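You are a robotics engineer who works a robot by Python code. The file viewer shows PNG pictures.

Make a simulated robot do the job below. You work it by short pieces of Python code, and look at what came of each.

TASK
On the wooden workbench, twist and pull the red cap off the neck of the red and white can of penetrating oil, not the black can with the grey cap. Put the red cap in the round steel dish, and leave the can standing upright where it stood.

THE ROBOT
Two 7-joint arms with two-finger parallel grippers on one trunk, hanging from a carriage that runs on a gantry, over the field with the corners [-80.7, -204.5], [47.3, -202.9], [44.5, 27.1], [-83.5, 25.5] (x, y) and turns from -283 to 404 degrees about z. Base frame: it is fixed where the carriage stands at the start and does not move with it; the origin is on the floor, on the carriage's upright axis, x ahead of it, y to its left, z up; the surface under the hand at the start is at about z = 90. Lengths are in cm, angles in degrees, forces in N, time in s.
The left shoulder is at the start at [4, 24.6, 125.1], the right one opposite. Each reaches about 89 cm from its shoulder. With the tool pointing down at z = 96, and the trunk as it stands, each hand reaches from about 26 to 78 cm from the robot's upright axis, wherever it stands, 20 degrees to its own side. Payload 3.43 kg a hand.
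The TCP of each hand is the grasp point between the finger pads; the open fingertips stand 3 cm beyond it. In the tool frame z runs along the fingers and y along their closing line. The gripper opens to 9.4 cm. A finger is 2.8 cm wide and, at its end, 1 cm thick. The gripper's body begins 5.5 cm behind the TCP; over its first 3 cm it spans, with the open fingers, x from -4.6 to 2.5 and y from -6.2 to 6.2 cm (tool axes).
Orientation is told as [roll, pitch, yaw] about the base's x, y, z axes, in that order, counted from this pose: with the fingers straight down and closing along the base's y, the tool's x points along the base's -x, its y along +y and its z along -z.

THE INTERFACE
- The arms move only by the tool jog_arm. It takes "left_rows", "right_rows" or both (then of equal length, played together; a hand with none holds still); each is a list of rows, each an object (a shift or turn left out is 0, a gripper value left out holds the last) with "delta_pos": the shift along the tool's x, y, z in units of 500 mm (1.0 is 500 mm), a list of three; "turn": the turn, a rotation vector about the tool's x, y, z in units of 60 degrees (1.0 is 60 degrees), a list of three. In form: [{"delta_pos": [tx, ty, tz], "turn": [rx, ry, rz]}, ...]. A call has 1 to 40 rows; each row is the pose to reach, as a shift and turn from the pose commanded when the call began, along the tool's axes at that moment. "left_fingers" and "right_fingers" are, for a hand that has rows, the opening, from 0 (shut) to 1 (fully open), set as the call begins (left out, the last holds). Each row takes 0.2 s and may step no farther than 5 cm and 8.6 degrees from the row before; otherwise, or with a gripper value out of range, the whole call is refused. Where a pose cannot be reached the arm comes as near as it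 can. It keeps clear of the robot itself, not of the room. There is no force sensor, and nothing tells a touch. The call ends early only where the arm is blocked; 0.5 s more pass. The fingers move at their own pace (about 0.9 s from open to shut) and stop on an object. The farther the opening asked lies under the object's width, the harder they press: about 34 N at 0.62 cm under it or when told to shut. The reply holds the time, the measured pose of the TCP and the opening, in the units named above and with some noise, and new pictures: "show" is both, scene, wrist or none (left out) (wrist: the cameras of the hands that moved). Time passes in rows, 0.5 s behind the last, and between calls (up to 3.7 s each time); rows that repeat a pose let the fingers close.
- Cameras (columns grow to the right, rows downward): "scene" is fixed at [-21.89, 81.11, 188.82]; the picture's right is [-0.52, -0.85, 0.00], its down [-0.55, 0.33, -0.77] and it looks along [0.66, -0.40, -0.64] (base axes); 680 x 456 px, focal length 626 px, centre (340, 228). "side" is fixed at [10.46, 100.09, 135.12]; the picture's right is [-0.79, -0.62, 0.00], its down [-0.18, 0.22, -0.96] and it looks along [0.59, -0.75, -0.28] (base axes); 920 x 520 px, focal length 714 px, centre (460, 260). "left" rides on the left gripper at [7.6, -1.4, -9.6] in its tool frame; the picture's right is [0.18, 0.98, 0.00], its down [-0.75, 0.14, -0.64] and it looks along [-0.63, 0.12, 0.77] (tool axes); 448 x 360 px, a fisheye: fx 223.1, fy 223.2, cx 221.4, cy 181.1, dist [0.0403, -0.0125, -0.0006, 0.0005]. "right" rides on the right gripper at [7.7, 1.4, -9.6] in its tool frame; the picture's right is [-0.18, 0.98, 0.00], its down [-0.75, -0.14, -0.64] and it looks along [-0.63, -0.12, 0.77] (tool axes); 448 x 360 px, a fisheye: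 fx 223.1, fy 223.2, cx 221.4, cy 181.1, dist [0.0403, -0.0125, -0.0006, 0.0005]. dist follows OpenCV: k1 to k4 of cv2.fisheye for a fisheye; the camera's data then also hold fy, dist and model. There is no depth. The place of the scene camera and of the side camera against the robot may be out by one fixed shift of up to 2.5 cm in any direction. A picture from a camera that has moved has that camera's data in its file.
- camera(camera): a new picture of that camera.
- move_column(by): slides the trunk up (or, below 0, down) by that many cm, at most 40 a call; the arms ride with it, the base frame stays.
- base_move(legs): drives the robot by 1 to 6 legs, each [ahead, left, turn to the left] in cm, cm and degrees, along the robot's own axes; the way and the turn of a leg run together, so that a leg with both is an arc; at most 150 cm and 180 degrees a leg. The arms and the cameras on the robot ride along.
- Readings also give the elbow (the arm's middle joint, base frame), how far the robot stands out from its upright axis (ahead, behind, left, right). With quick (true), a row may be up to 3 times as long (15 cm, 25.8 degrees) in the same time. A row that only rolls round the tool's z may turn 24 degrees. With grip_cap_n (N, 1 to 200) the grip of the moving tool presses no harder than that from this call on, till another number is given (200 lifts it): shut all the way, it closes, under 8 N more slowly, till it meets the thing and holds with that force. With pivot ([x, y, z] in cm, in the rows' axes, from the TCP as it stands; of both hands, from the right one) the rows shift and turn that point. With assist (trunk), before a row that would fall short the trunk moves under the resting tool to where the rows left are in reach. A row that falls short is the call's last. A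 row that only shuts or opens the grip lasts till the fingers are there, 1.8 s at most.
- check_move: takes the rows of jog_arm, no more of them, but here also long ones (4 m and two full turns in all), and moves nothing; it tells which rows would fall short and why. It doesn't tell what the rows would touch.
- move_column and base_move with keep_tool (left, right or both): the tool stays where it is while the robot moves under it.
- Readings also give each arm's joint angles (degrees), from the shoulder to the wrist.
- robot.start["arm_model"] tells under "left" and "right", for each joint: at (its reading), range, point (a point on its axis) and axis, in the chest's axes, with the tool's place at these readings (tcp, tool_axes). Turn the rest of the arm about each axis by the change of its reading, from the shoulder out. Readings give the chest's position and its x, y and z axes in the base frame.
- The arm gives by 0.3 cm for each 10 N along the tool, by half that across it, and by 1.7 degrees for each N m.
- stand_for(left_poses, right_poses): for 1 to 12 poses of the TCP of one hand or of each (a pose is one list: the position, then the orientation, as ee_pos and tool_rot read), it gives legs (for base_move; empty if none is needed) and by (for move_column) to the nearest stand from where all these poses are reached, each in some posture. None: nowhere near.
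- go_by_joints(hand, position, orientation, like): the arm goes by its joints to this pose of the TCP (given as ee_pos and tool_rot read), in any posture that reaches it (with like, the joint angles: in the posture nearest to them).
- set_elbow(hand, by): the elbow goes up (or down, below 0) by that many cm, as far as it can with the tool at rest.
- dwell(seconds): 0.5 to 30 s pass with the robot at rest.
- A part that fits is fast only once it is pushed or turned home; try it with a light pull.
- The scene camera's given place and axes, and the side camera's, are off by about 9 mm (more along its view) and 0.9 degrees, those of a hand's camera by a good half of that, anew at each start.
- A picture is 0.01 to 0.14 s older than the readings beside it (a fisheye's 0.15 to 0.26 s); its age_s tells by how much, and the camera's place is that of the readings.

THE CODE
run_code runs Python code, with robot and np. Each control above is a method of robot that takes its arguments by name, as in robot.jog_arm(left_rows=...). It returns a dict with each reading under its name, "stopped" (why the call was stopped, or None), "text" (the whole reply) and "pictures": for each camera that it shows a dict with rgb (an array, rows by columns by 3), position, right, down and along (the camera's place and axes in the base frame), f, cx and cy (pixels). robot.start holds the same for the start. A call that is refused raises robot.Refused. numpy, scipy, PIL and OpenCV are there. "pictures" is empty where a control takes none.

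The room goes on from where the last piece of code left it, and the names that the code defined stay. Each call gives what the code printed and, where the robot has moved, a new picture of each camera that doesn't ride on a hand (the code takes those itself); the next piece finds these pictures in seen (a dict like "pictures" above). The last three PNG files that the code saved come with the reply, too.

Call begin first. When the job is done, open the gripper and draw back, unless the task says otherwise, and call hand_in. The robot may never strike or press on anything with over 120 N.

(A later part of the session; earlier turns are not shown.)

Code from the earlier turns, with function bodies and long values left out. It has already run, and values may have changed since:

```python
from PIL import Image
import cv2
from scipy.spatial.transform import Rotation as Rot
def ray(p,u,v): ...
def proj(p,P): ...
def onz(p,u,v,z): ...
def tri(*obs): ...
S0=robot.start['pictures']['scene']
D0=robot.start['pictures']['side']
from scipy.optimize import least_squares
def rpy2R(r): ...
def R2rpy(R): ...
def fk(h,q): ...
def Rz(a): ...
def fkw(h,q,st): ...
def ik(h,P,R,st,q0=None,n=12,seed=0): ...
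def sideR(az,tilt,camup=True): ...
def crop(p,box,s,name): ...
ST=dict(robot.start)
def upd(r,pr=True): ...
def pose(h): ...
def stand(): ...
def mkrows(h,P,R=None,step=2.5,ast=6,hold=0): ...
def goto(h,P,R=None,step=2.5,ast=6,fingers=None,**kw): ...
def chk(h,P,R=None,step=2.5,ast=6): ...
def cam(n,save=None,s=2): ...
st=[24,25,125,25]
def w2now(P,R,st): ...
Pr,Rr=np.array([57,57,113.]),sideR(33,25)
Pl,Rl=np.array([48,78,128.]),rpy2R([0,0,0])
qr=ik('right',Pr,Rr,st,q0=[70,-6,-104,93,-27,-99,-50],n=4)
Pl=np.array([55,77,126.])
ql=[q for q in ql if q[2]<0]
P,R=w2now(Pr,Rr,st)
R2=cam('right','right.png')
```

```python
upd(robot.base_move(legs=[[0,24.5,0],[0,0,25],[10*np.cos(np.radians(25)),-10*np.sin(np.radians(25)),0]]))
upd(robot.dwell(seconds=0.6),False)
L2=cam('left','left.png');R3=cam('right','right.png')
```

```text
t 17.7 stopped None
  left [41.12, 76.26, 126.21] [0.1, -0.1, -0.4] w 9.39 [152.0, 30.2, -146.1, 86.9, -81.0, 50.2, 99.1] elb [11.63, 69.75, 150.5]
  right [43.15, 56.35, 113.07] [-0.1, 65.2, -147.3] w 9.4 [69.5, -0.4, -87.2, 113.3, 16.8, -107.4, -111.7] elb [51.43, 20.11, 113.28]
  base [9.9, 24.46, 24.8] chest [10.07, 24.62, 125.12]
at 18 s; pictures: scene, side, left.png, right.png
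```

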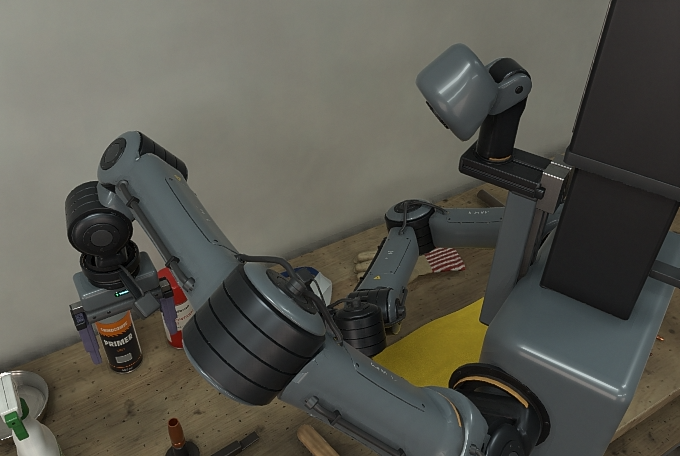

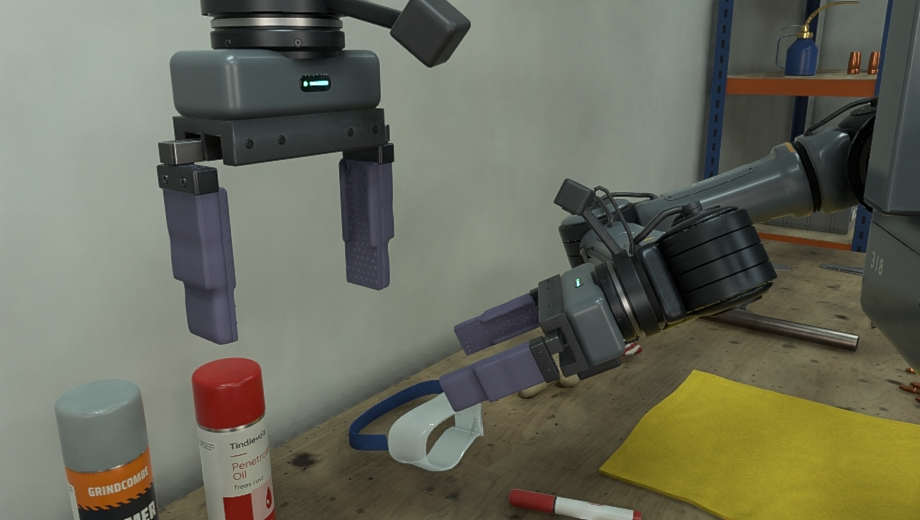

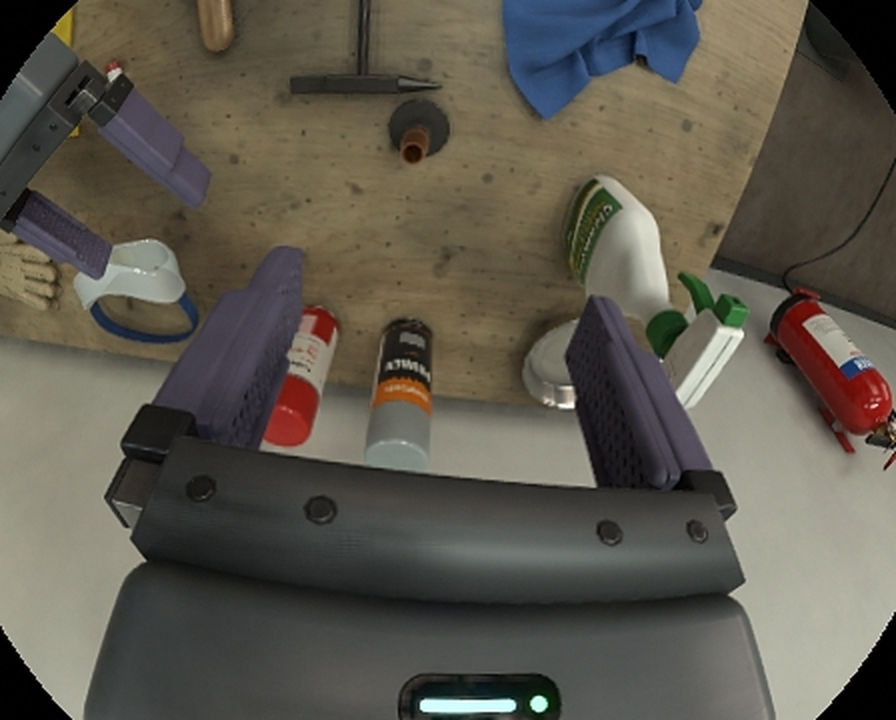

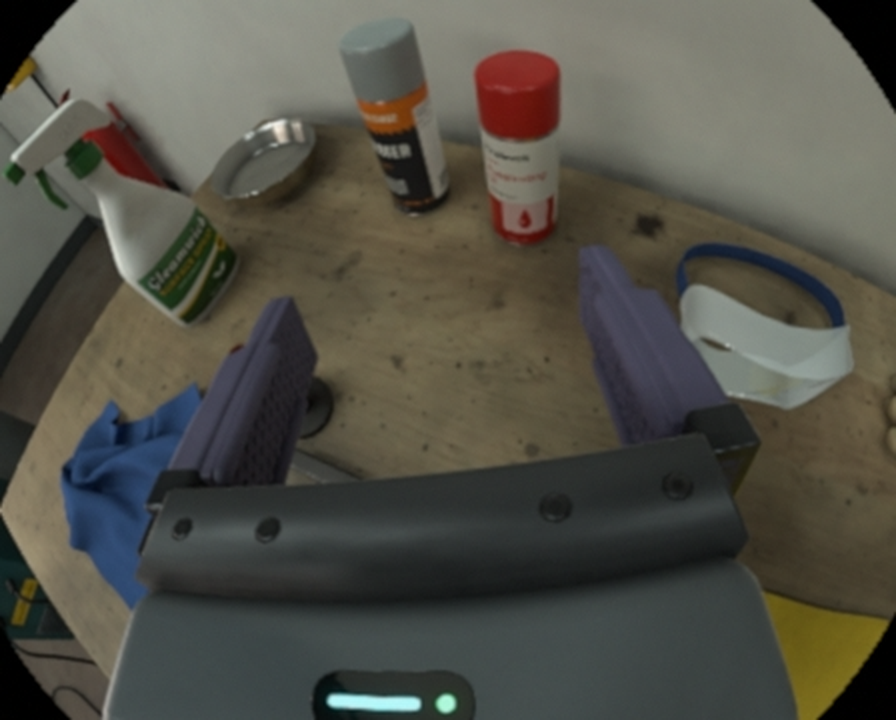

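```python
print('cap top',tri((L2,143.5,213.5),(R3,258.5,35.5),(R2,24,97)))
print('wall',[onz(R3,u,v,89.5) for u,v in((170,63),(230,73),(300,88),(400,126))])
upd(robot.base_move(legs=[[14*np.cos(np.radians(24.8)),-14*np.sin(np.radians(24.8)),0]]))
upd(robot.dwell(seconds=0.6),False)
L3=cam('left','left.png');R4=cam('right','right.png')
```

```text
cap top (array([ 68.44,  65.03, 106.79]), [0.25, 0.43, 0.26])
wall [array([77.35, 95.79, 89.5 ]), array([77.2 , 76.58, 89.5 ]), array([77.92, 59.4 , 89.5 ]), array([77.66, 35.72, 89.5 ])]
t 20.0 stopped None
  left [55.36, 76.3, 126.15] [0.1, -0.1, -0.4] w 9.39 [152.0, 30.2, -146.1, 86.9, -81.0, 50.2, 99.1] elb [25.92, 69.67, 150.54]
  right [57.22, 56.23, 113.07] [-0.1, 65.2, -147.4] w 9.4 [69.5, -0.4, -87.2, 113.3, 16.8, -107.4, -111.6] elb [65.58, 20.25, 113.52]
  base [23.96, 24.66, 24.9] chest [23.97, 24.49, 125.08]
at 21 s; pictures: scene, side, left.png, right.png
```

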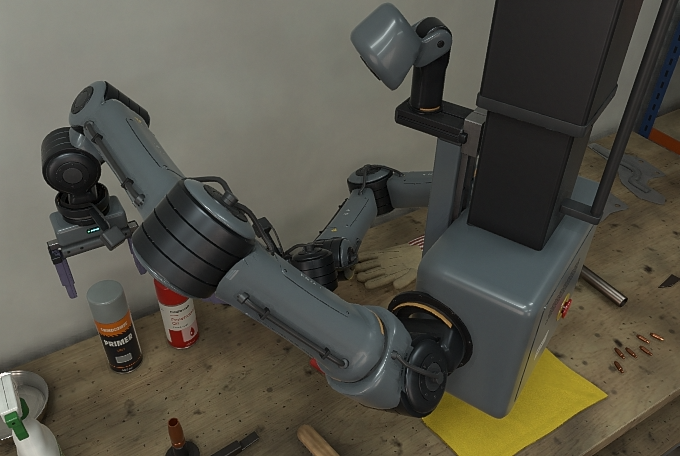

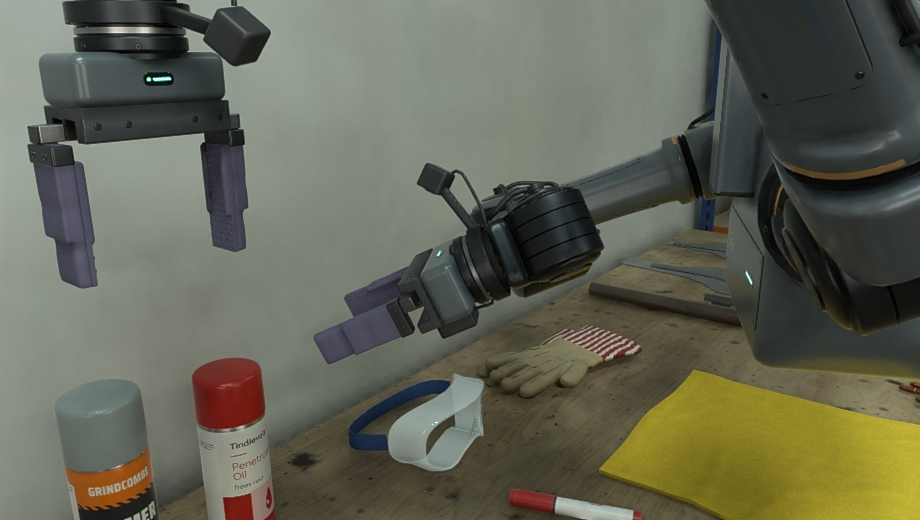

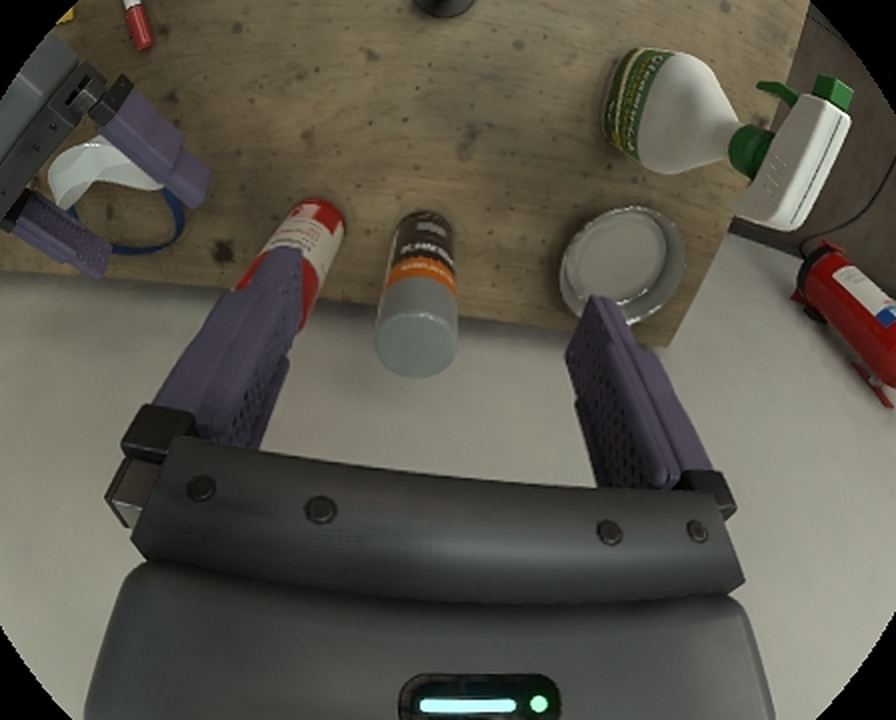

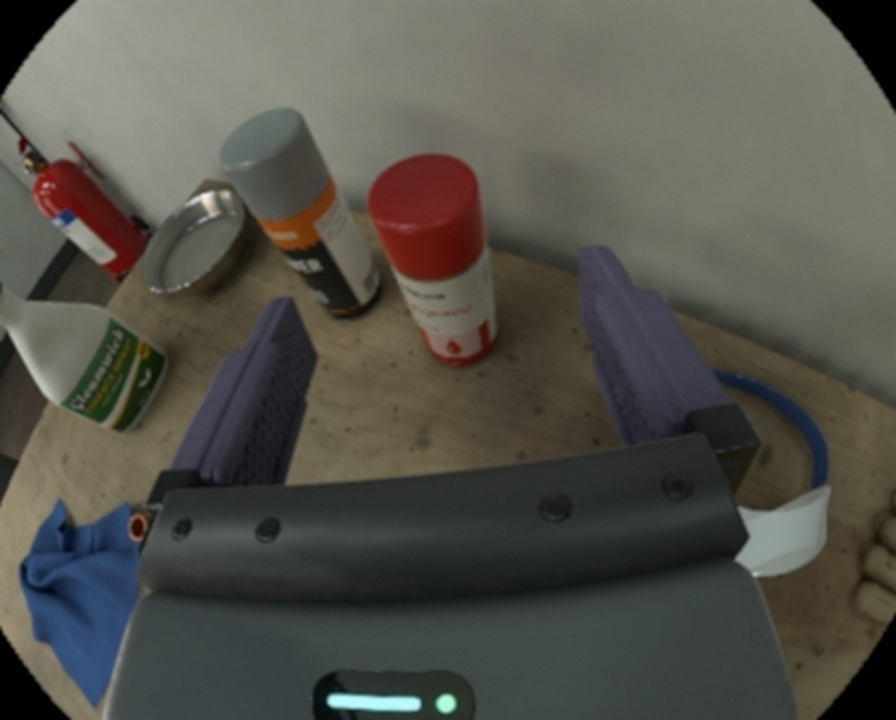

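```python
goto('left',[63,67.5,124],rpy2R([0,0,0]))
L4=cam('left','left.png')
def overlay(p,circs,name,s=3,box=None):
    im=cv2.resize(p['rgb'],None,fx=s,fy=s,interpolation=cv2.INTER_CUBIC).copy()
    a=np.linspace(0,2*np.pi,48)
    allp=[]
    for (x,y,z,r) in circs:
        uv=proj(p,np.c_[x+r*np.cos(a),y+r*np.sin(a),z+0*a]);allp.append(uv)
        for u,v in uv: cv2.circle(im,(int(round((u+.5)*s-.5)),int(round((v+.5)*s-.5))),1,(0,255,0),-1)
    if box is None:
        A=np.vstack(allp);lo=np.maximum(A.min(0)-25,0);hi=A.max(0)+25;box=(*lo,*hi)
    b=[int(v*s) for v in box]
    im=im[b[1]:b[3],b[0]:b[2]]
    if name: Image.fromarray(im).save(name)
    return im
def tile(ims,name):
    H=max(i.shape[0] for i in ims)
    Image.fromarray(np.hstack([np.pad(i,((0,H-i.shape[0]),(0,4),(0,0))) for i in ims])).save(name)
P,e=tri((L2,143.5,213.5),(R3,258.5,35.5),(R2,24,97),(R4,211.5,94));print(P,e)
cs=[(P[0],P[1],P[2],2.7),(P[0],P[1],P[2]-4.3,2.8),(P[0],P[1],90,2.8)]
tile([overlay(p,cs,None,4) for p in (L2,L3,L4,R3,R4)],'a.png')
```

```text
t 22.0 stopped None
  left [63.06, 67.52, 123.75] [0.3, 0.2, 0.2] w 9.39 [143.0, 20.7, -135.6, 83.5, -77.1, 50.0, 113.5] elb [32.84, 66.62, 149.63]
  right [57.22, 56.25, 113.05] [-0.2, 65.2, -147.4] w 9.4 [69.5, -0.4, -87.3, 113.3, 16.8, -107.4, -111.6] elb [65.58, 20.25, 113.52]
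  base [24.0, 24.66, 24.9] chest [24.1, 24.54, 125.04]
[ 68.46  64.93 106.72] [0.35, 0.31, 0.37, 0.3]
at 22 s; pictures: scene, side, left.png, a.png
```

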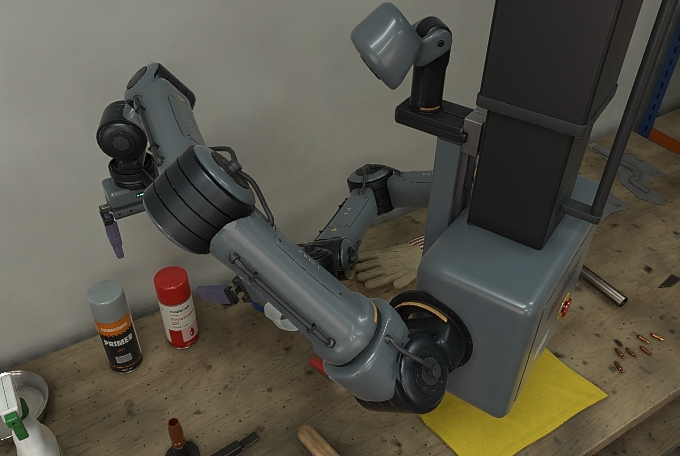

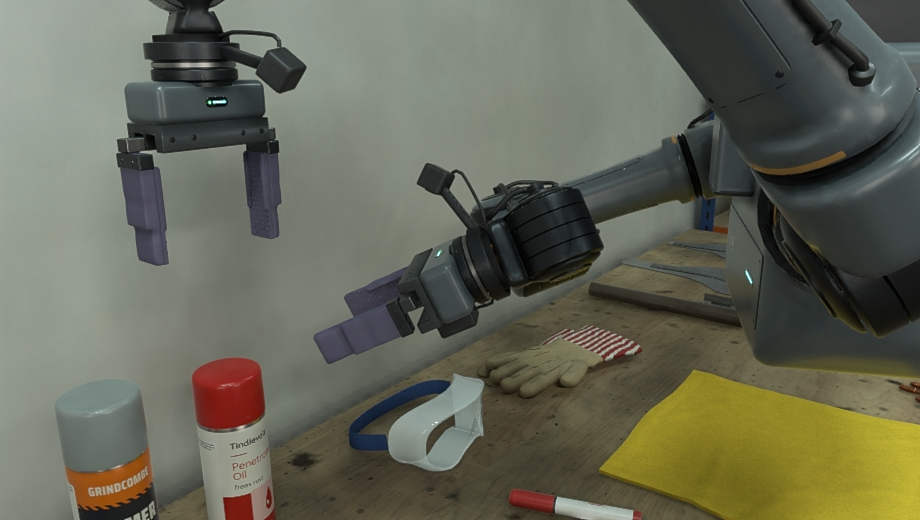

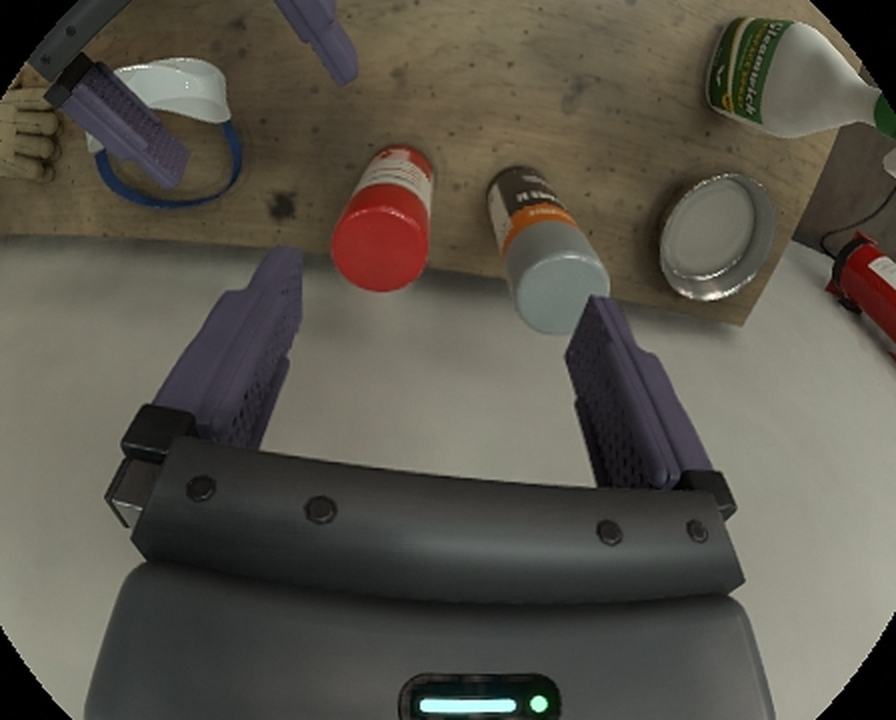

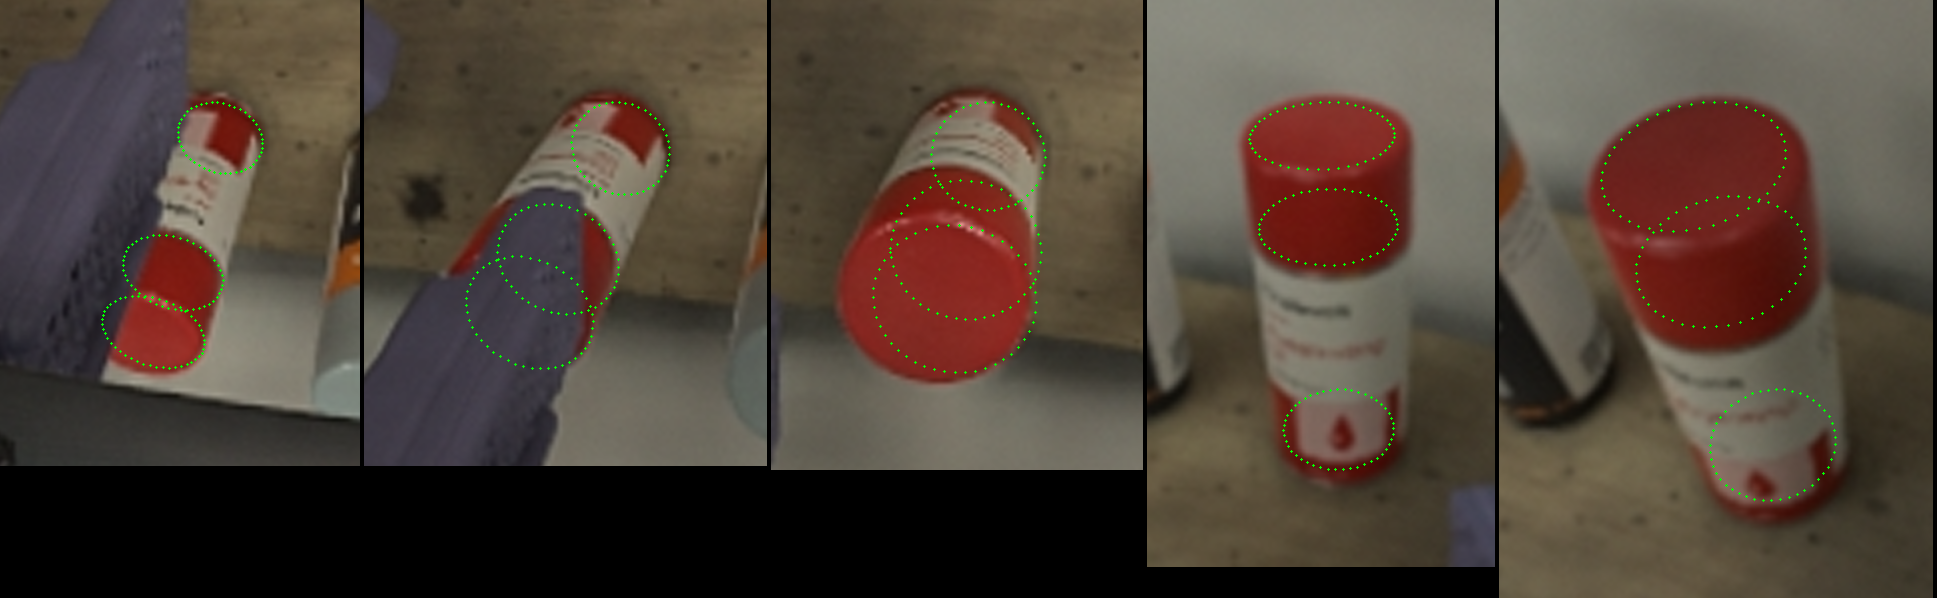

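```python
from scipy.spatial import ConvexHull
def capcontour(p,seed,s=4):
    im=cv2.resize(p['rgb'],None,fx=s,fy=s,interpolation=cv2.INTER_CUBIC).astype(float)
    sc=(im[...,0]-im[...,1])/(im[...,0]+im[...,1]+10)
    m=(sc>0.30).astype(np.uint8)
    m=cv2.morphologyEx(m,cv2.MORPH_OPEN,np.ones((5,5),np.uint8))
    n,lab=cv2.connectedComponents(m)
    k=lab[int(seed[1]*s),int(seed[0]*s)]
    c=max(cv2.findContours((lab==k).astype(np.uint8),cv2.RETR_EXTERNAL,cv2.CHAIN_APPROX_NONE)[0],key=len)[:,0,:]
    c=(c+.5)/s-.5
    return c[np.linspace(0,len(c)-1,60).astype(int)]
def adj(p,w,t=(0,0,0)):
    C=np.c_[p['right'],p['down'],p['along']];C2=C@Rot.from_rotvec(w,degrees=True).as_matrix()
    q=dict(p);q['right'],q['down'],q['along']=C2.T;q['position']=p['position']+C@np.array(t);return q
A_=np.linspace(0,2*np.pi,72,endpoint=False)
def hullres(p,c,x,y,zt,zb,r):
    pts=np.vstack([np.c_[x+rr*np.cos(A_),y+rr*np.sin(A_),z+0*A_] for rr,z in((r,zb),(r,zt-.5),(r-.15,zt-.15),(r-.5,zt))])
    H=ConvexHull(proj(p,pts)).equations
    return (c@H[:,:2].T+H[:,2]).max(1)
views=[]
def addview(p,kind,P=(68.4,64.7,105)):
    sd=proj(p,P)[0];views.append((p,kind,capcontour(p,sd)))
for p,k in((L4,0),(R2,1),(R3,1),(R4,1)):addview(p,k)
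views.append((S0,2,capcontour(S0,(172,285))));views.append((D0,3,capcontour(D0,(228,395))))
def fit():
    def f(v):
        o=[]
        for i,(p,k,c) in enumerate(views):
            w=v[5+6*k:8+6*k];t=v[8+6*k:11+6*k]
            o.append(hullres(adj(p,w,t),c,*v[:5])/2)
        for k in range(4):
            o.append(v[5+6*k:8+6*k]/(.35 if k<2 else .6));o.append(v[8+6*k:11+6*k]/(.3 if k<2 else 1.5))
        return np.concatenate(o)
    r=least_squares(f,np.r_[68.4,64.7,106.7,102,3.2,np.zeros(24)],loss='soft_l1',diff_step=None,x_scale=1)
    print(r.x[:5]);print(r.x[5:].reshape(4,6));print([round(float(np.sqrt(np.mean((r.fun[60*i:60*i+60]*2)**2))),2) for i in range(len(views))])
    return r.x
V=fit()
def cal(p,k): return adj(p,V[5+6*k:8+6*k],V[8+6*k:11+6*k])
cs=[(V[0],V[1],V[2]-.3,V[4]),(V[0],V[1],V[3],V[4]),(V[0],V[1],90,V[4])]
tile([overlay(cal(p,k),cs,None,3) for p,k in ((L2,0),(L4,0),(R3,1),(R4,1),(S0,2),(D0,3))],'a.png')
```

```text
[ 67.98  64.38 107.74 103.26   3.06]
[[ 0.04  0.07  0.03  0.07 -0.14  0.15]
 [ 0.49  0.35  0.61 -0.21 -0.15 -0.06]
 [ 0.27 -0.12  0.05 -0.51 -0.85  0.28]
 [ 0.16 -0.11  0.24 -0.73 -1.84  1.17]]
[0.3, 4.05, 0.41, 0.49, 0.27, 0.34]
at 22 s; pictures: a.png
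```

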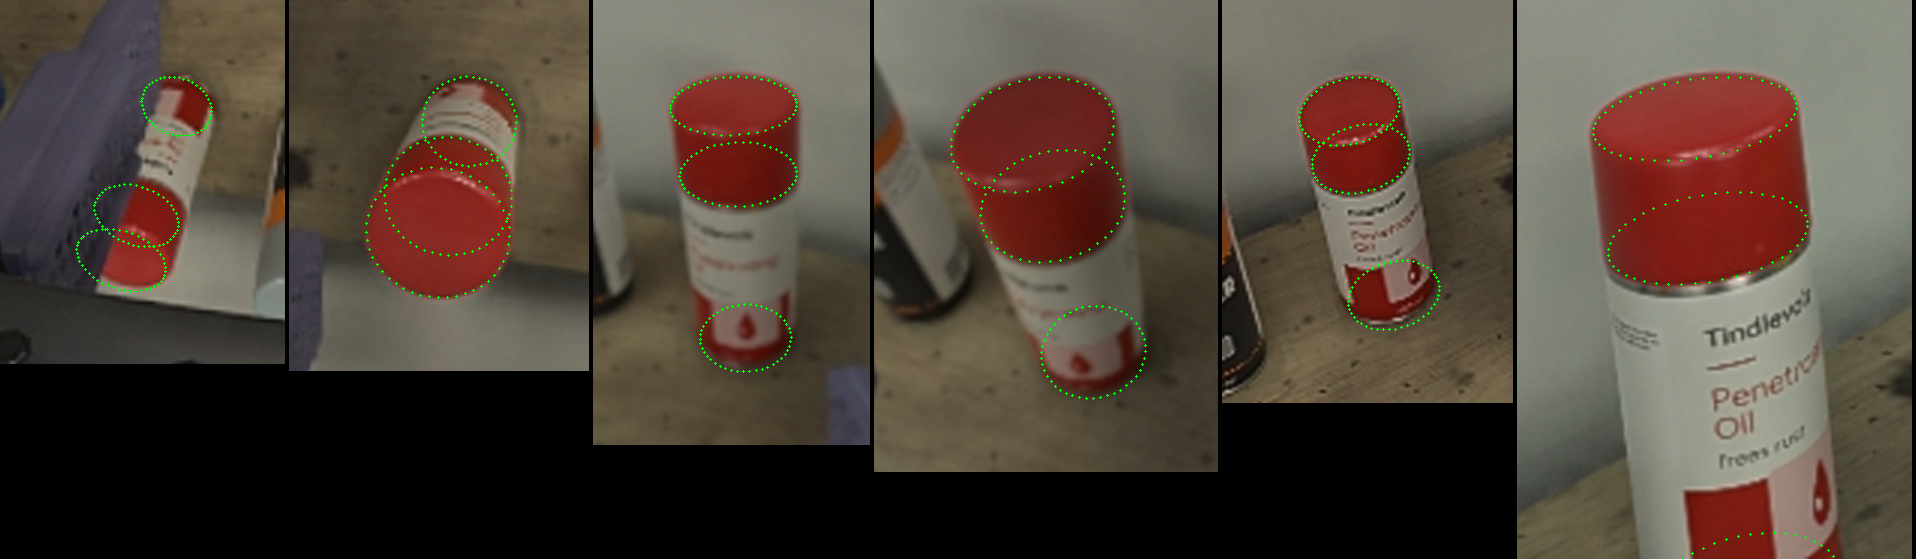

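```python
views.pop(1);V=fit()
for u,v in((114,58),(112,38),(100,30),(62,36),(45,72),(120,80)):
    print((u,v),onz(cal(L4,0),u,v,96),onz(cal(L4,0),u,v,91))
print('goggle corners',tri((cal(L4,0),114,60),(cal(R3,1),345,145),(cal(D0,3),393,428)))
print('grey',tri((cal(L4,0),279,145),(cal(R4,1),131,70),(cal(L3,0),208,171),(cal(R3,1),189,18)))
print('dish rim',tri((cal(L4,0),358.5,119),(cal(L3,0),311.5,133),(cal(R4,1),98,121),(cal(R3,1),131.5,79)))
Rg=sideR(27,15);ap=Rz(27)@np.array([1.,0,0])
can=np.array([V[0],V[1],0])
chk('right',can-10*ap+[0,0,103],Rg)
```

```text
[ 67.97  64.37 107.49 102.9    3.07]
[[ 0.09  0.08  0.04  0.08 -0.25  0.17]
 [ 0.07  0.1   0.21  0.03 -0.06 -0.22]
 [ 0.24 -0.11  0.05 -0.36 -0.73 -0.08]
 [ 0.27 -0.11  0.28 -0.51 -1.53  0.6 ]]
[0.31, 0.41, 0.43, 0.22, 0.33]
(114, 58) [62.58 49.39 96.  ] [63.57 47.16 91.  ]
(112, 38) [59.13 48.9  96.  ] [59.66 46.61 91.  ]
(100, 30) [57.75 46.6  96.  ] [58.1 44.  91. ]
(62, 36) [58.47 38.72 96.  ] [58.91 35.06 91.  ]
(45, 72) [65.19 34.02 96.  ] [66.54 29.73 91.  ]
(120, 80) [66.45 50.57 96.  ] [67.97 48.5  91.  ]
goggle corners (array([62.82, 47.95, 95.09]), [1.02, 0.45, 0.67])
grey (array([ 67.87,  76.27, 109.08]), [0.31, 0.14, 0.41, 0.29])
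dish rim (array([65.6 , 98.36, 93.18]), [0.21, 0.45, 0.4, 0.42])
every row is in reach
at 22 s; pictures: scene, side
```

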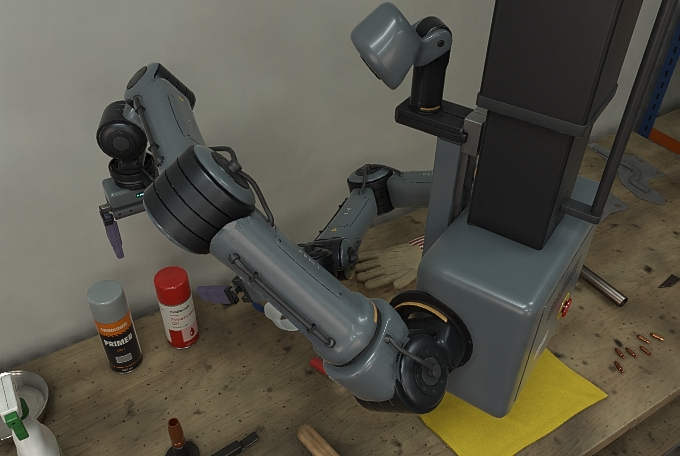

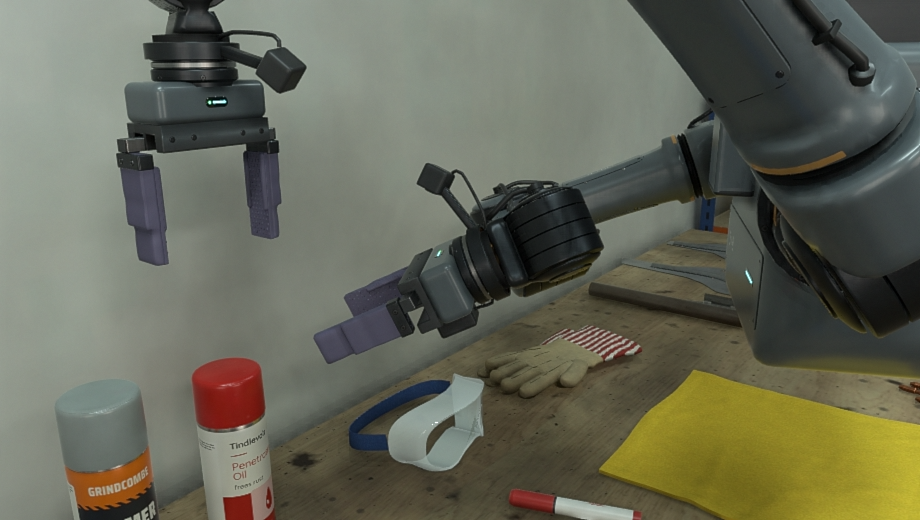

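```python
Rg=sideR(25,15);ap=Rz(25)@np.array([1.,0,0])
goto('right',can-10*ap+[0,0,105],Rg,step=1.5,ast=3)
R5=cam('right','right.png');L5=cam('left','left.png')
```

```text
t 23.8 stopped None
  left [63.04, 67.5, 123.75] [0.3, 0.1, 0.2] w 9.39 [143.0, 20.8, -135.5, 83.6, -77.0, 49.9, 113.6] elb [32.84, 66.62, 149.63]
  right [58.79, 60.1, 105.18] [1.1, 75.0, -153.9] w 9.4 [76.7, -8.4, -106.7, 96.5, 16.0, -104.5, -89.2] elb [63.64, 24.27, 116.6]
  base [24.0, 24.66, 24.9] chest [24.1, 24.53, 125.04]
at 24 s; pictures: scene, side, right.png, left.png
```

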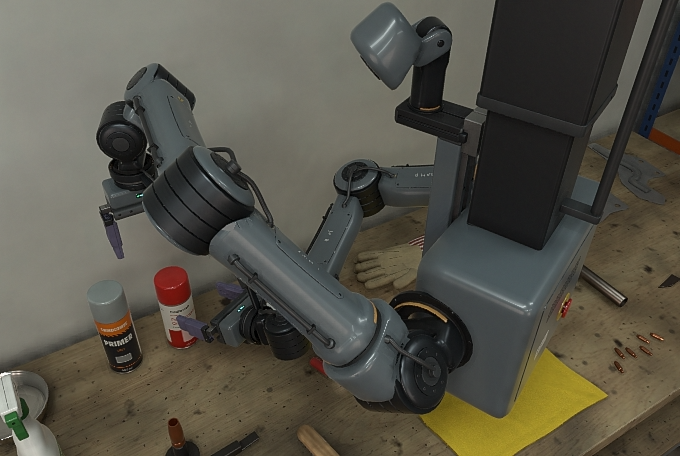

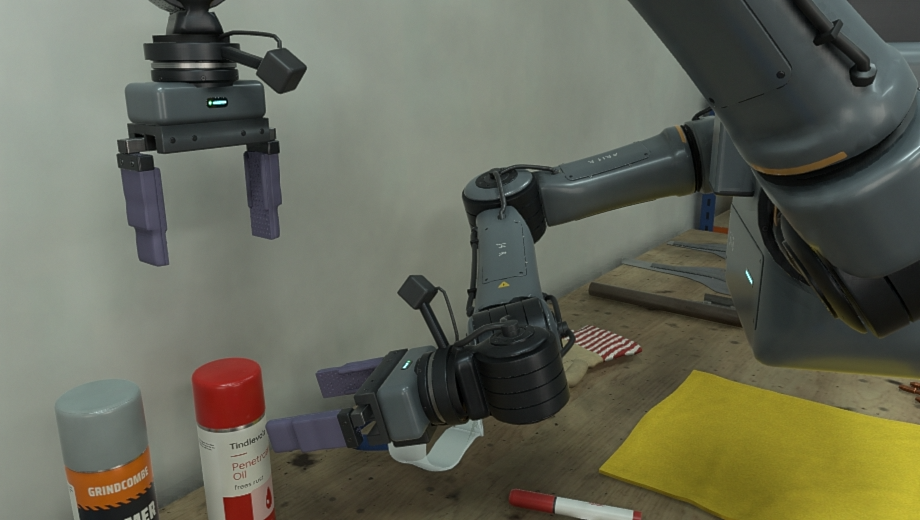

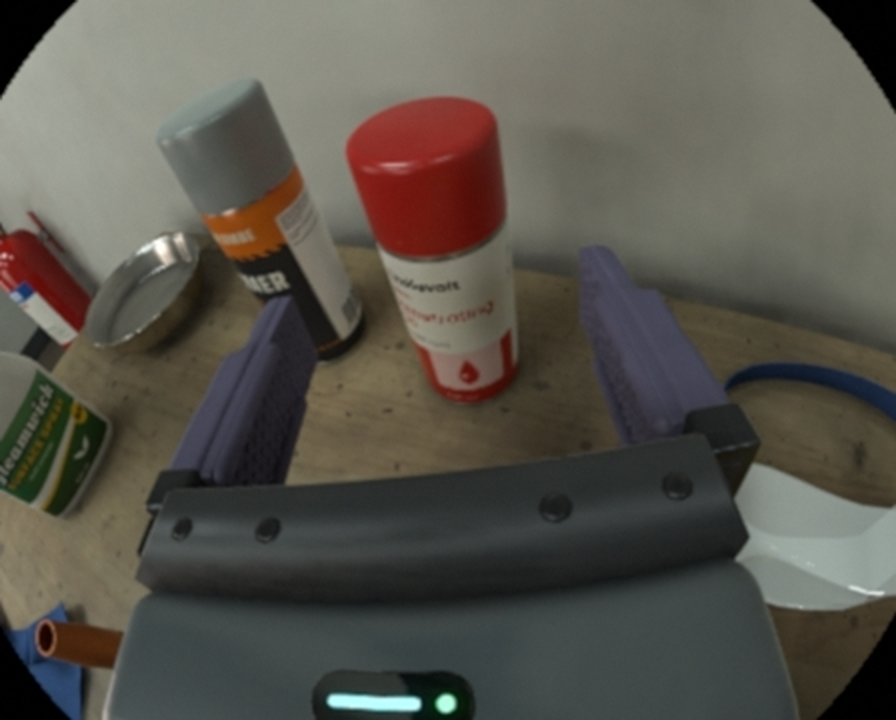

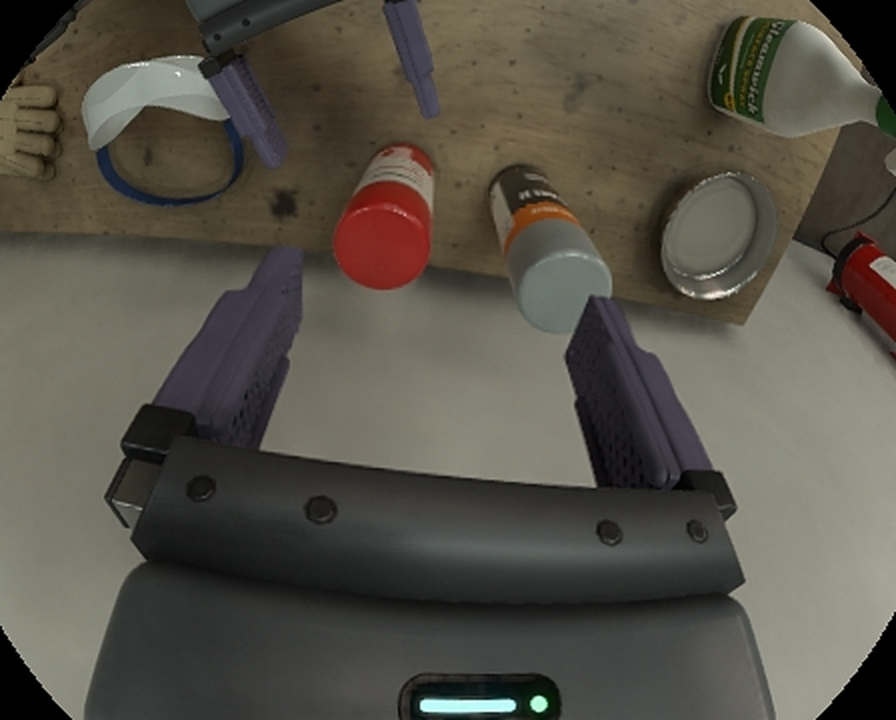

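```python
views.pop(0);addview(R5,1);addview(L5,0);V=fit()
def fingov(p,h,name=None,s=4,box=(110,100,340,240)):
    P,R=pose(h);w=ST[h+'_width']/2
    im=cv2.resize(p['rgb'],None,fx=s,fy=s,interpolation=cv2.INTER_CUBIC).copy()
    im=np.clip(im*1.5,0,255).astype(np.uint8)
    for sg in(-1,1):
        pts=np.array([[1.4,sg*w,-3],[1.4,sg*w,3],[-1.4,sg*w,3],[-1.4,sg*w,-3]])@R.T+P
        uv=((proj(p,pts)+.5)*s-.5).round().astype(np.int32)
        cv2.polylines(im,[uv],False,(0,255,0),1)
    b=[int(v*s) for v in box];return im[b[1]:b[3],b[0]:b[2]]
tile([fingov(cal(L5,0),'left'),fingov(cal(R5,1),'right')],'a.png')
cs=[(V[0],V[1],V[2]-.3,V[4]),(V[0],V[1],V[3],V[4]),(V[0],V[1],90,V[4])]
tile([overlay(cal(p,k),cs,None,4) for p,k in ((L5,0),(R5,1))],'b.png')
```

```text
[ 67.99  64.54 107.43 102.83   3.08]
[[ 0.03  0.12  0.04  0.14 -0.13  0.26]
 [ 0.06 -0.13  0.13  0.05 -0.11 -0.12]
 [ 0.22 -0.14  0.04 -0.42 -0.68 -0.23]
 [ 0.27 -0.13  0.28 -0.55 -1.46  0.34]]
[0.46, 0.5, 0.22, 0.33, 0.39, 0.27]
at 24 s; pictures: a.png, b.png
```

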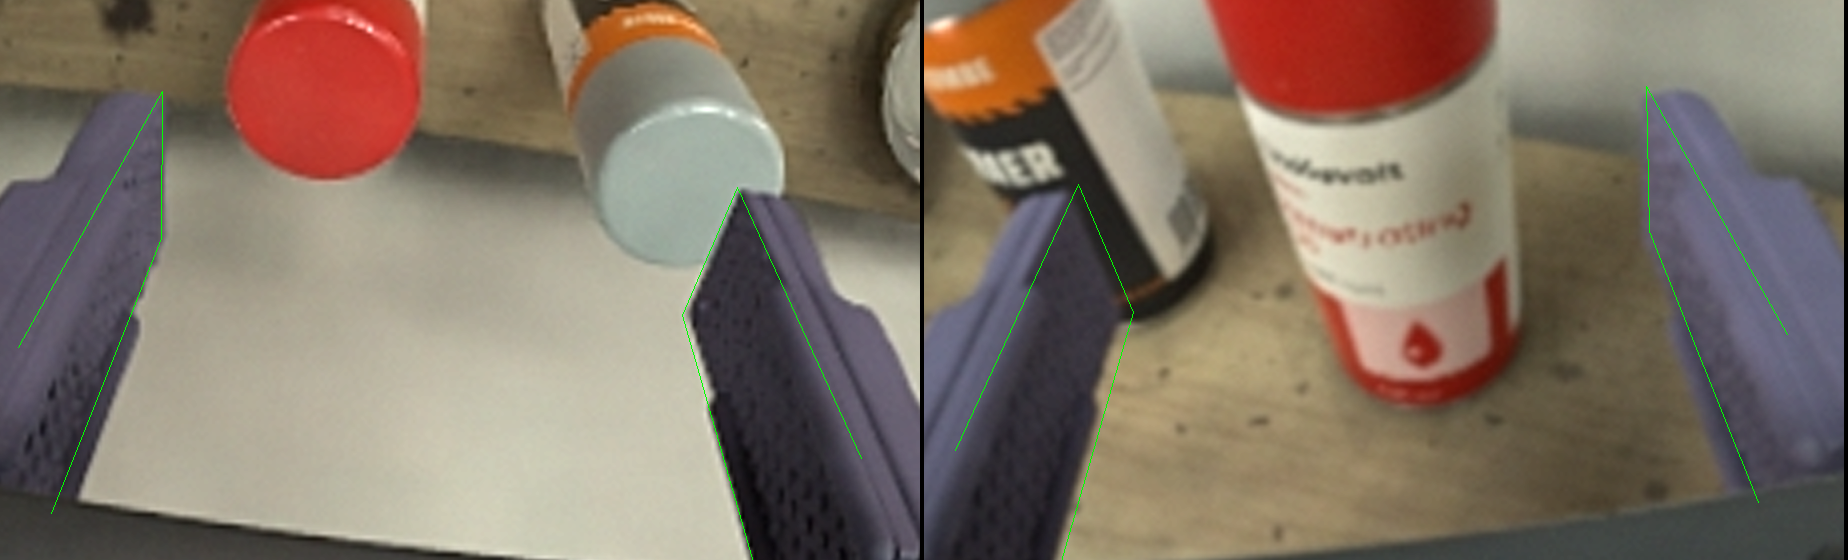

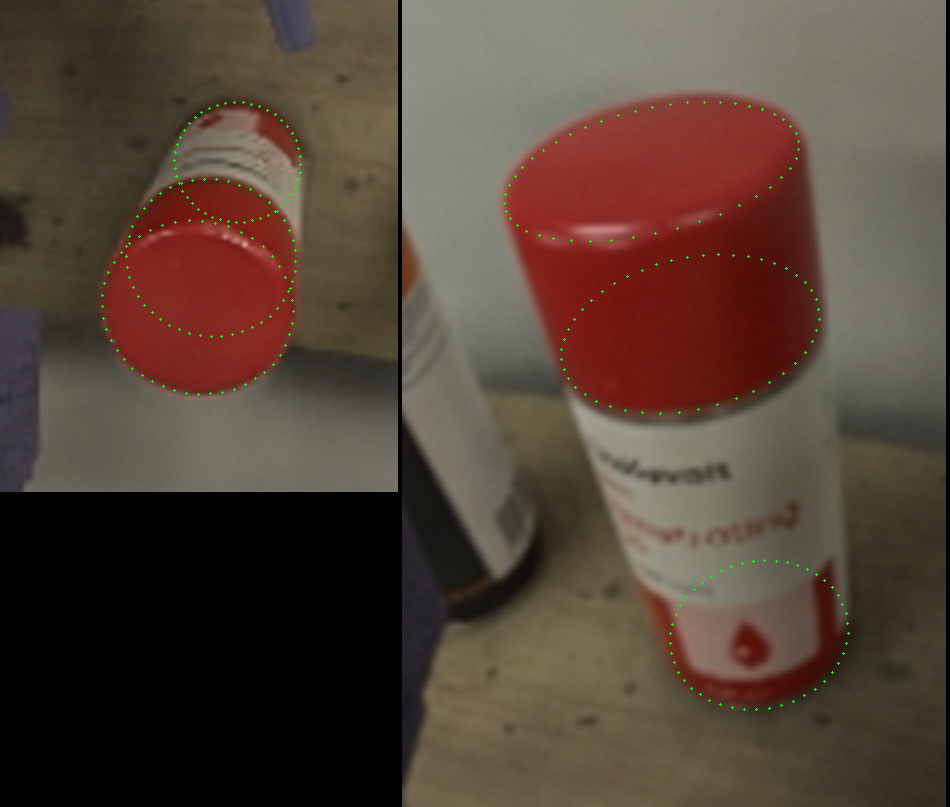

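```python
can=np.array([V[0],V[1],0])
goto('right',can-7*ap+[0,0,98.5],Rg,step=1.2,ast=3)
R6=cam('right')
addview(R6,1);V=fit();can=np.array([V[0],V[1],0])
goto('right',can+[0,0,96.5],Rg,step=0.8,ast=3)
upd(robot.dwell(seconds=0.5),False)
R7=cam('right','right.png');L6=cam('left','left.png')
```

```text
t 25.7 stopped None
  left [63.05, 67.49, 123.75] [0.2, 0.1, 0.2] w 9.39 [143.0, 20.8, -135.5, 83.6, -77.0, 49.9, 113.6] elb [32.84, 66.62, 149.63]
  right [61.72, 61.7, 98.33] [-0.3, 74.7, -155.3] w 9.4 [72.7, -9.5, -112.3, 86.5, 15.8, -96.1, -83.7] elb [62.81, 24.68, 114.13]
  base [24.0, 24.66, 24.9] chest [24.11, 24.53, 125.04]
[ 68.28  64.58 107.22 102.76   3.15]
[[-0.07  0.13  0.03  0.16  0.04  0.17]
 [ 0.27 -0.24  0.13  0.21 -0.01 -0.23]
 [ 0.22 -0.16  0.05 -0.37 -0.78 -0.59]
 [-0.02 -0.14  0.17 -0.7  -1.82  0.23]]
[0.66, 0.71, 0.37, 0.51, 0.96, 0.24, 7.98]
t 28.1 stopped None
  left [63.06, 67.5, 123.76] [0.2, 0.1, 0.2] w 9.39 [143.0, 20.9, -135.5, 83.6, -77.0, 49.9, 113.6] elb [32.84, 66.62, 149.63]
  right [68.27, 64.68, 96.46] [-1.1, 75.0, -156.2] w 9.4 [70.3, -9.5, -109.7, 73.7, 13.2, -83.8, -83.4] elb [62.49, 24.53, 113.29]
  base [24.0, 24.66, 24.9] chest [24.11, 24.53, 125.04]
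at 29 s; pictures: scene, side, right.png, left.png
```

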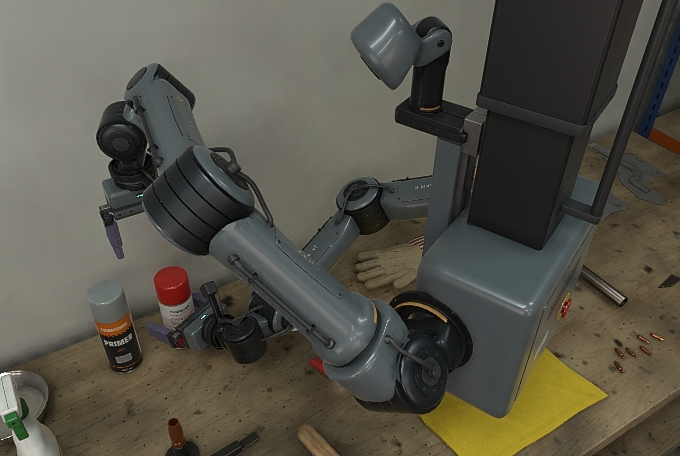

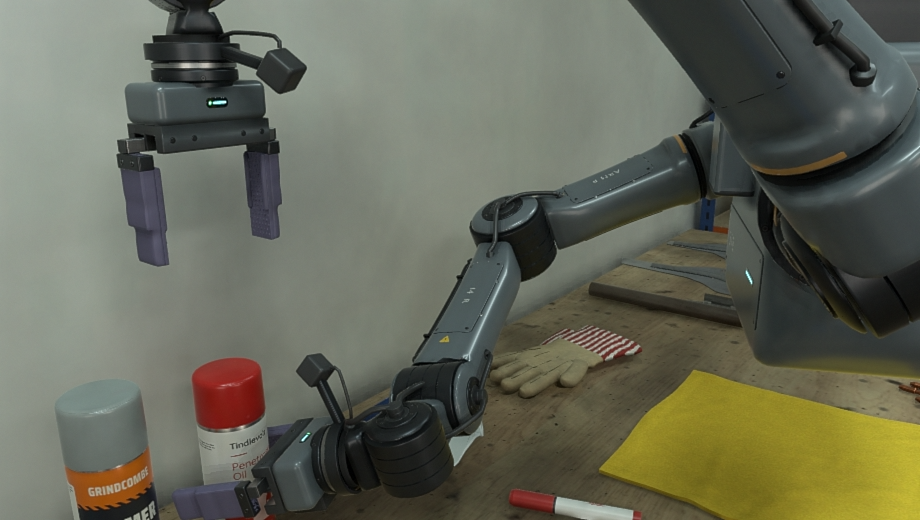

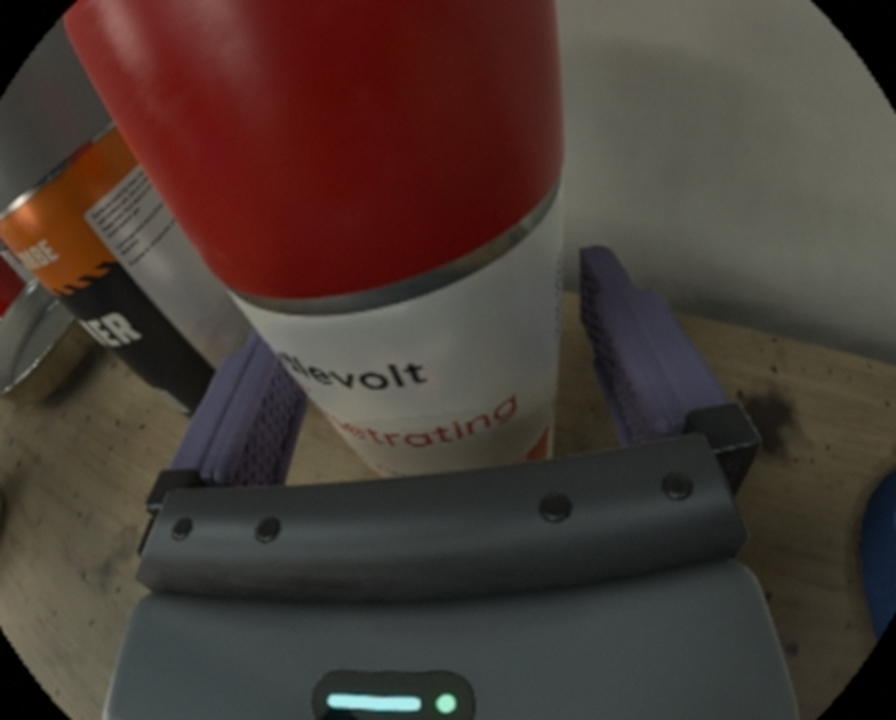

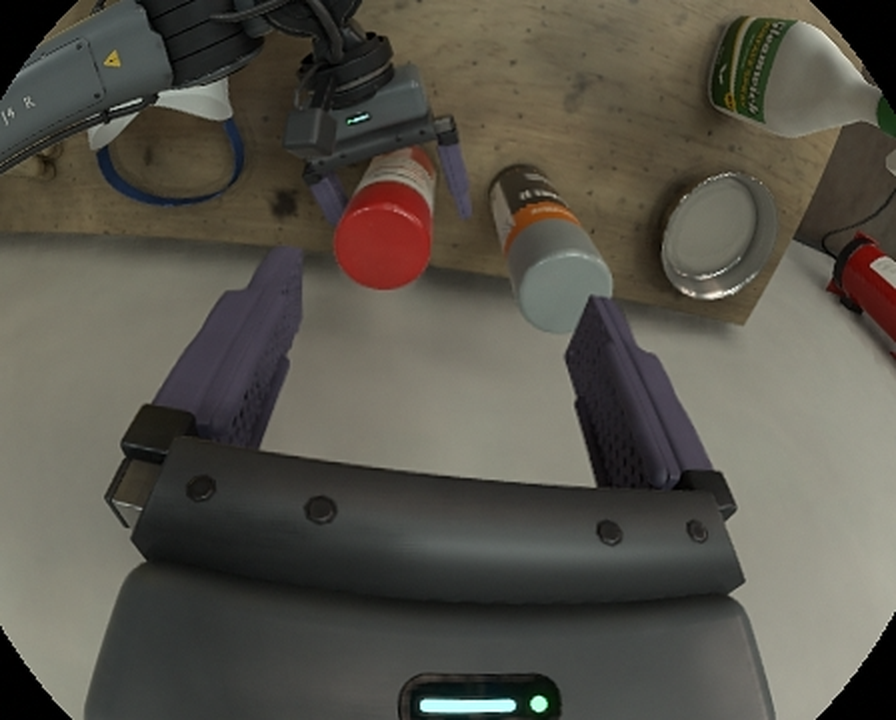

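```python
views.pop(-1);V=fit();can=np.array([V[0],V[1],0])
cs=[(V[0],V[1],V[2]-.3,V[4]),(V[0],V[1],V[3],V[4]),(V[0],V[1],96.5,V[4]),(V[0],V[1],99.5,V[4])]
tile([overlay(cal(R7,1),cs,None,3,box=(20,0,380,260))],'a.png')
P,R=pose('right');print(R.T@(can+[0,0,96.5]-P), R)
```

```text
[ 67.99  64.54 107.43 102.83   3.08]
[[ 0.03  0.12  0.04  0.14 -0.13  0.26]
 [ 0.06 -0.13  0.13  0.05 -0.11 -0.12]
 [ 0.22 -0.14  0.04 -0.42 -0.68 -0.23]
 [ 0.27 -0.13  0.28 -0.55 -1.46  0.34]]
[0.46, 0.5, 0.22, 0.33, 0.39, 0.27]
[-0.03 -0.02 -0.29] [[ 0.24  0.42  0.88]
 [ 0.1  -0.91  0.41]
 [ 0.97 -0.   -0.26]]
at 29 s; pictures: a.png
```

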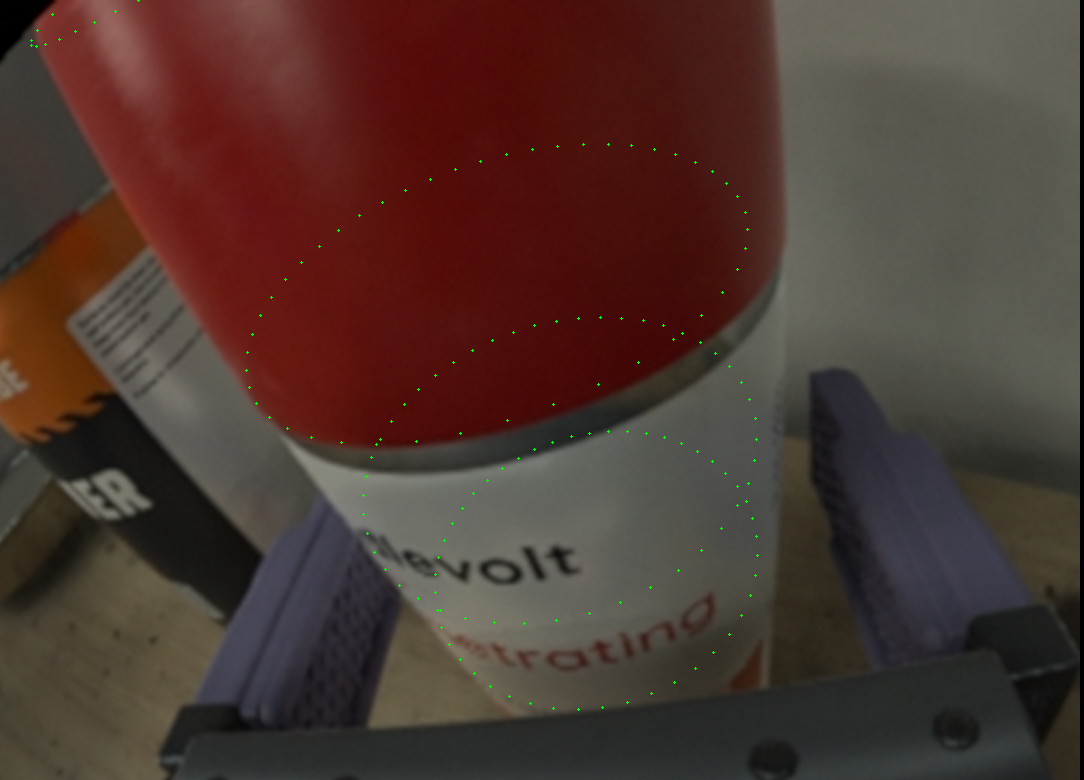

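```python
c7=capcontour(R7,(200,80))
def inner(c): 
    m=(c[:,1]>3)&(np.hypot(c[:,0]-221.4,c[:,1]-181.1)<243);c=c[m];return c[np.linspace(0,len(c)-1,60).astype(int)]
views.append((R7,1,inner(c7)))
Pr7,Rr7=pose('right');Pl6,Rl6=pose('left')
fc=[(R7,1,np.array([[1.4,-4.7,3],[-1.4,-4.7,3],[1.4,4.7,3],[-1.4,4.7,3]])@Rr7.T+Pr7,np.array([[146.5,147.5],[159,177.5],[289,122.5],[289.7,158]])),
    (L6,0,np.array([[1.4,-4.7,3],[-1.4,-4.7,3],[1.4,4.7,3],[-1.4,4.7,3]])@Rl6.T+Pl6,np.array([[150.5,123],[150.3,160],[294.5,147],[281.5,178]]))]
def fit():
    def f(v):
        o=[]
        for i,(p,k,c) in enumerate(views):
            w=v[5+6*k:8+6*k];t=v[8+6*k:11+6*k]
            o.append(hullres(adj(p,w,t),c,*v[:5])/3)
        for p,k,X,uv in fc:o.append((proj(adj(p,v[5+6*k:8+6*k],v[8+6*k:11+6*k]),X)-uv).ravel()/0.8)
        for k in range(4):
            o.append(v[5+6*k:8+6*k]/(.35 if k<2 else .6));o.append(v[8+6*k:11+6*k]/(.3 if k<2 else 1.5))
        return np.concatenate(o)
    r=least_squares(f,V,loss='soft_l1')
    print(r.x[:5]);print(r.x[5:].reshape(4,6));print([round(float(np.sqrt(np.mean((r.fun[60*i:60*i+60]*3)**2))),2) for i in range(len(views))]);print(r.fun[60*len(views):][:16])
    return r.x
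V=fit();can=np.array([V[0],V[1],0])
P,R=pose('right');print(R.T@(can+[0,0,96.5]-P))
```

```text
[ 68.12  64.82 106.51 102.82   3.34]
[[ 0.1   1.08  0.44 -0.18 -0.15  0.28]
 [-0.88 -0.32  0.3  -0.01 -0.41  0.1 ]
 [ 0.11 -0.21  0.04 -0.51 -0.55 -0.2 ]
 [-0.32 -0.13 -0.04 -1.05 -1.7   0.92]]
[1.54, 1.45, 1.04, 2.43, 3.11, 0.89, 23.83]
[-0.6  -0.89  1.62  0.8  -0.6  -0.4  -0.51  0.51  0.2   0.21 -0.19  0.01
 -0.14 -0.54 -1.37  0.65]
[ 0.03 -0.21 -0.07]
at 29 s; pictures: none, as the robot has not moved
```

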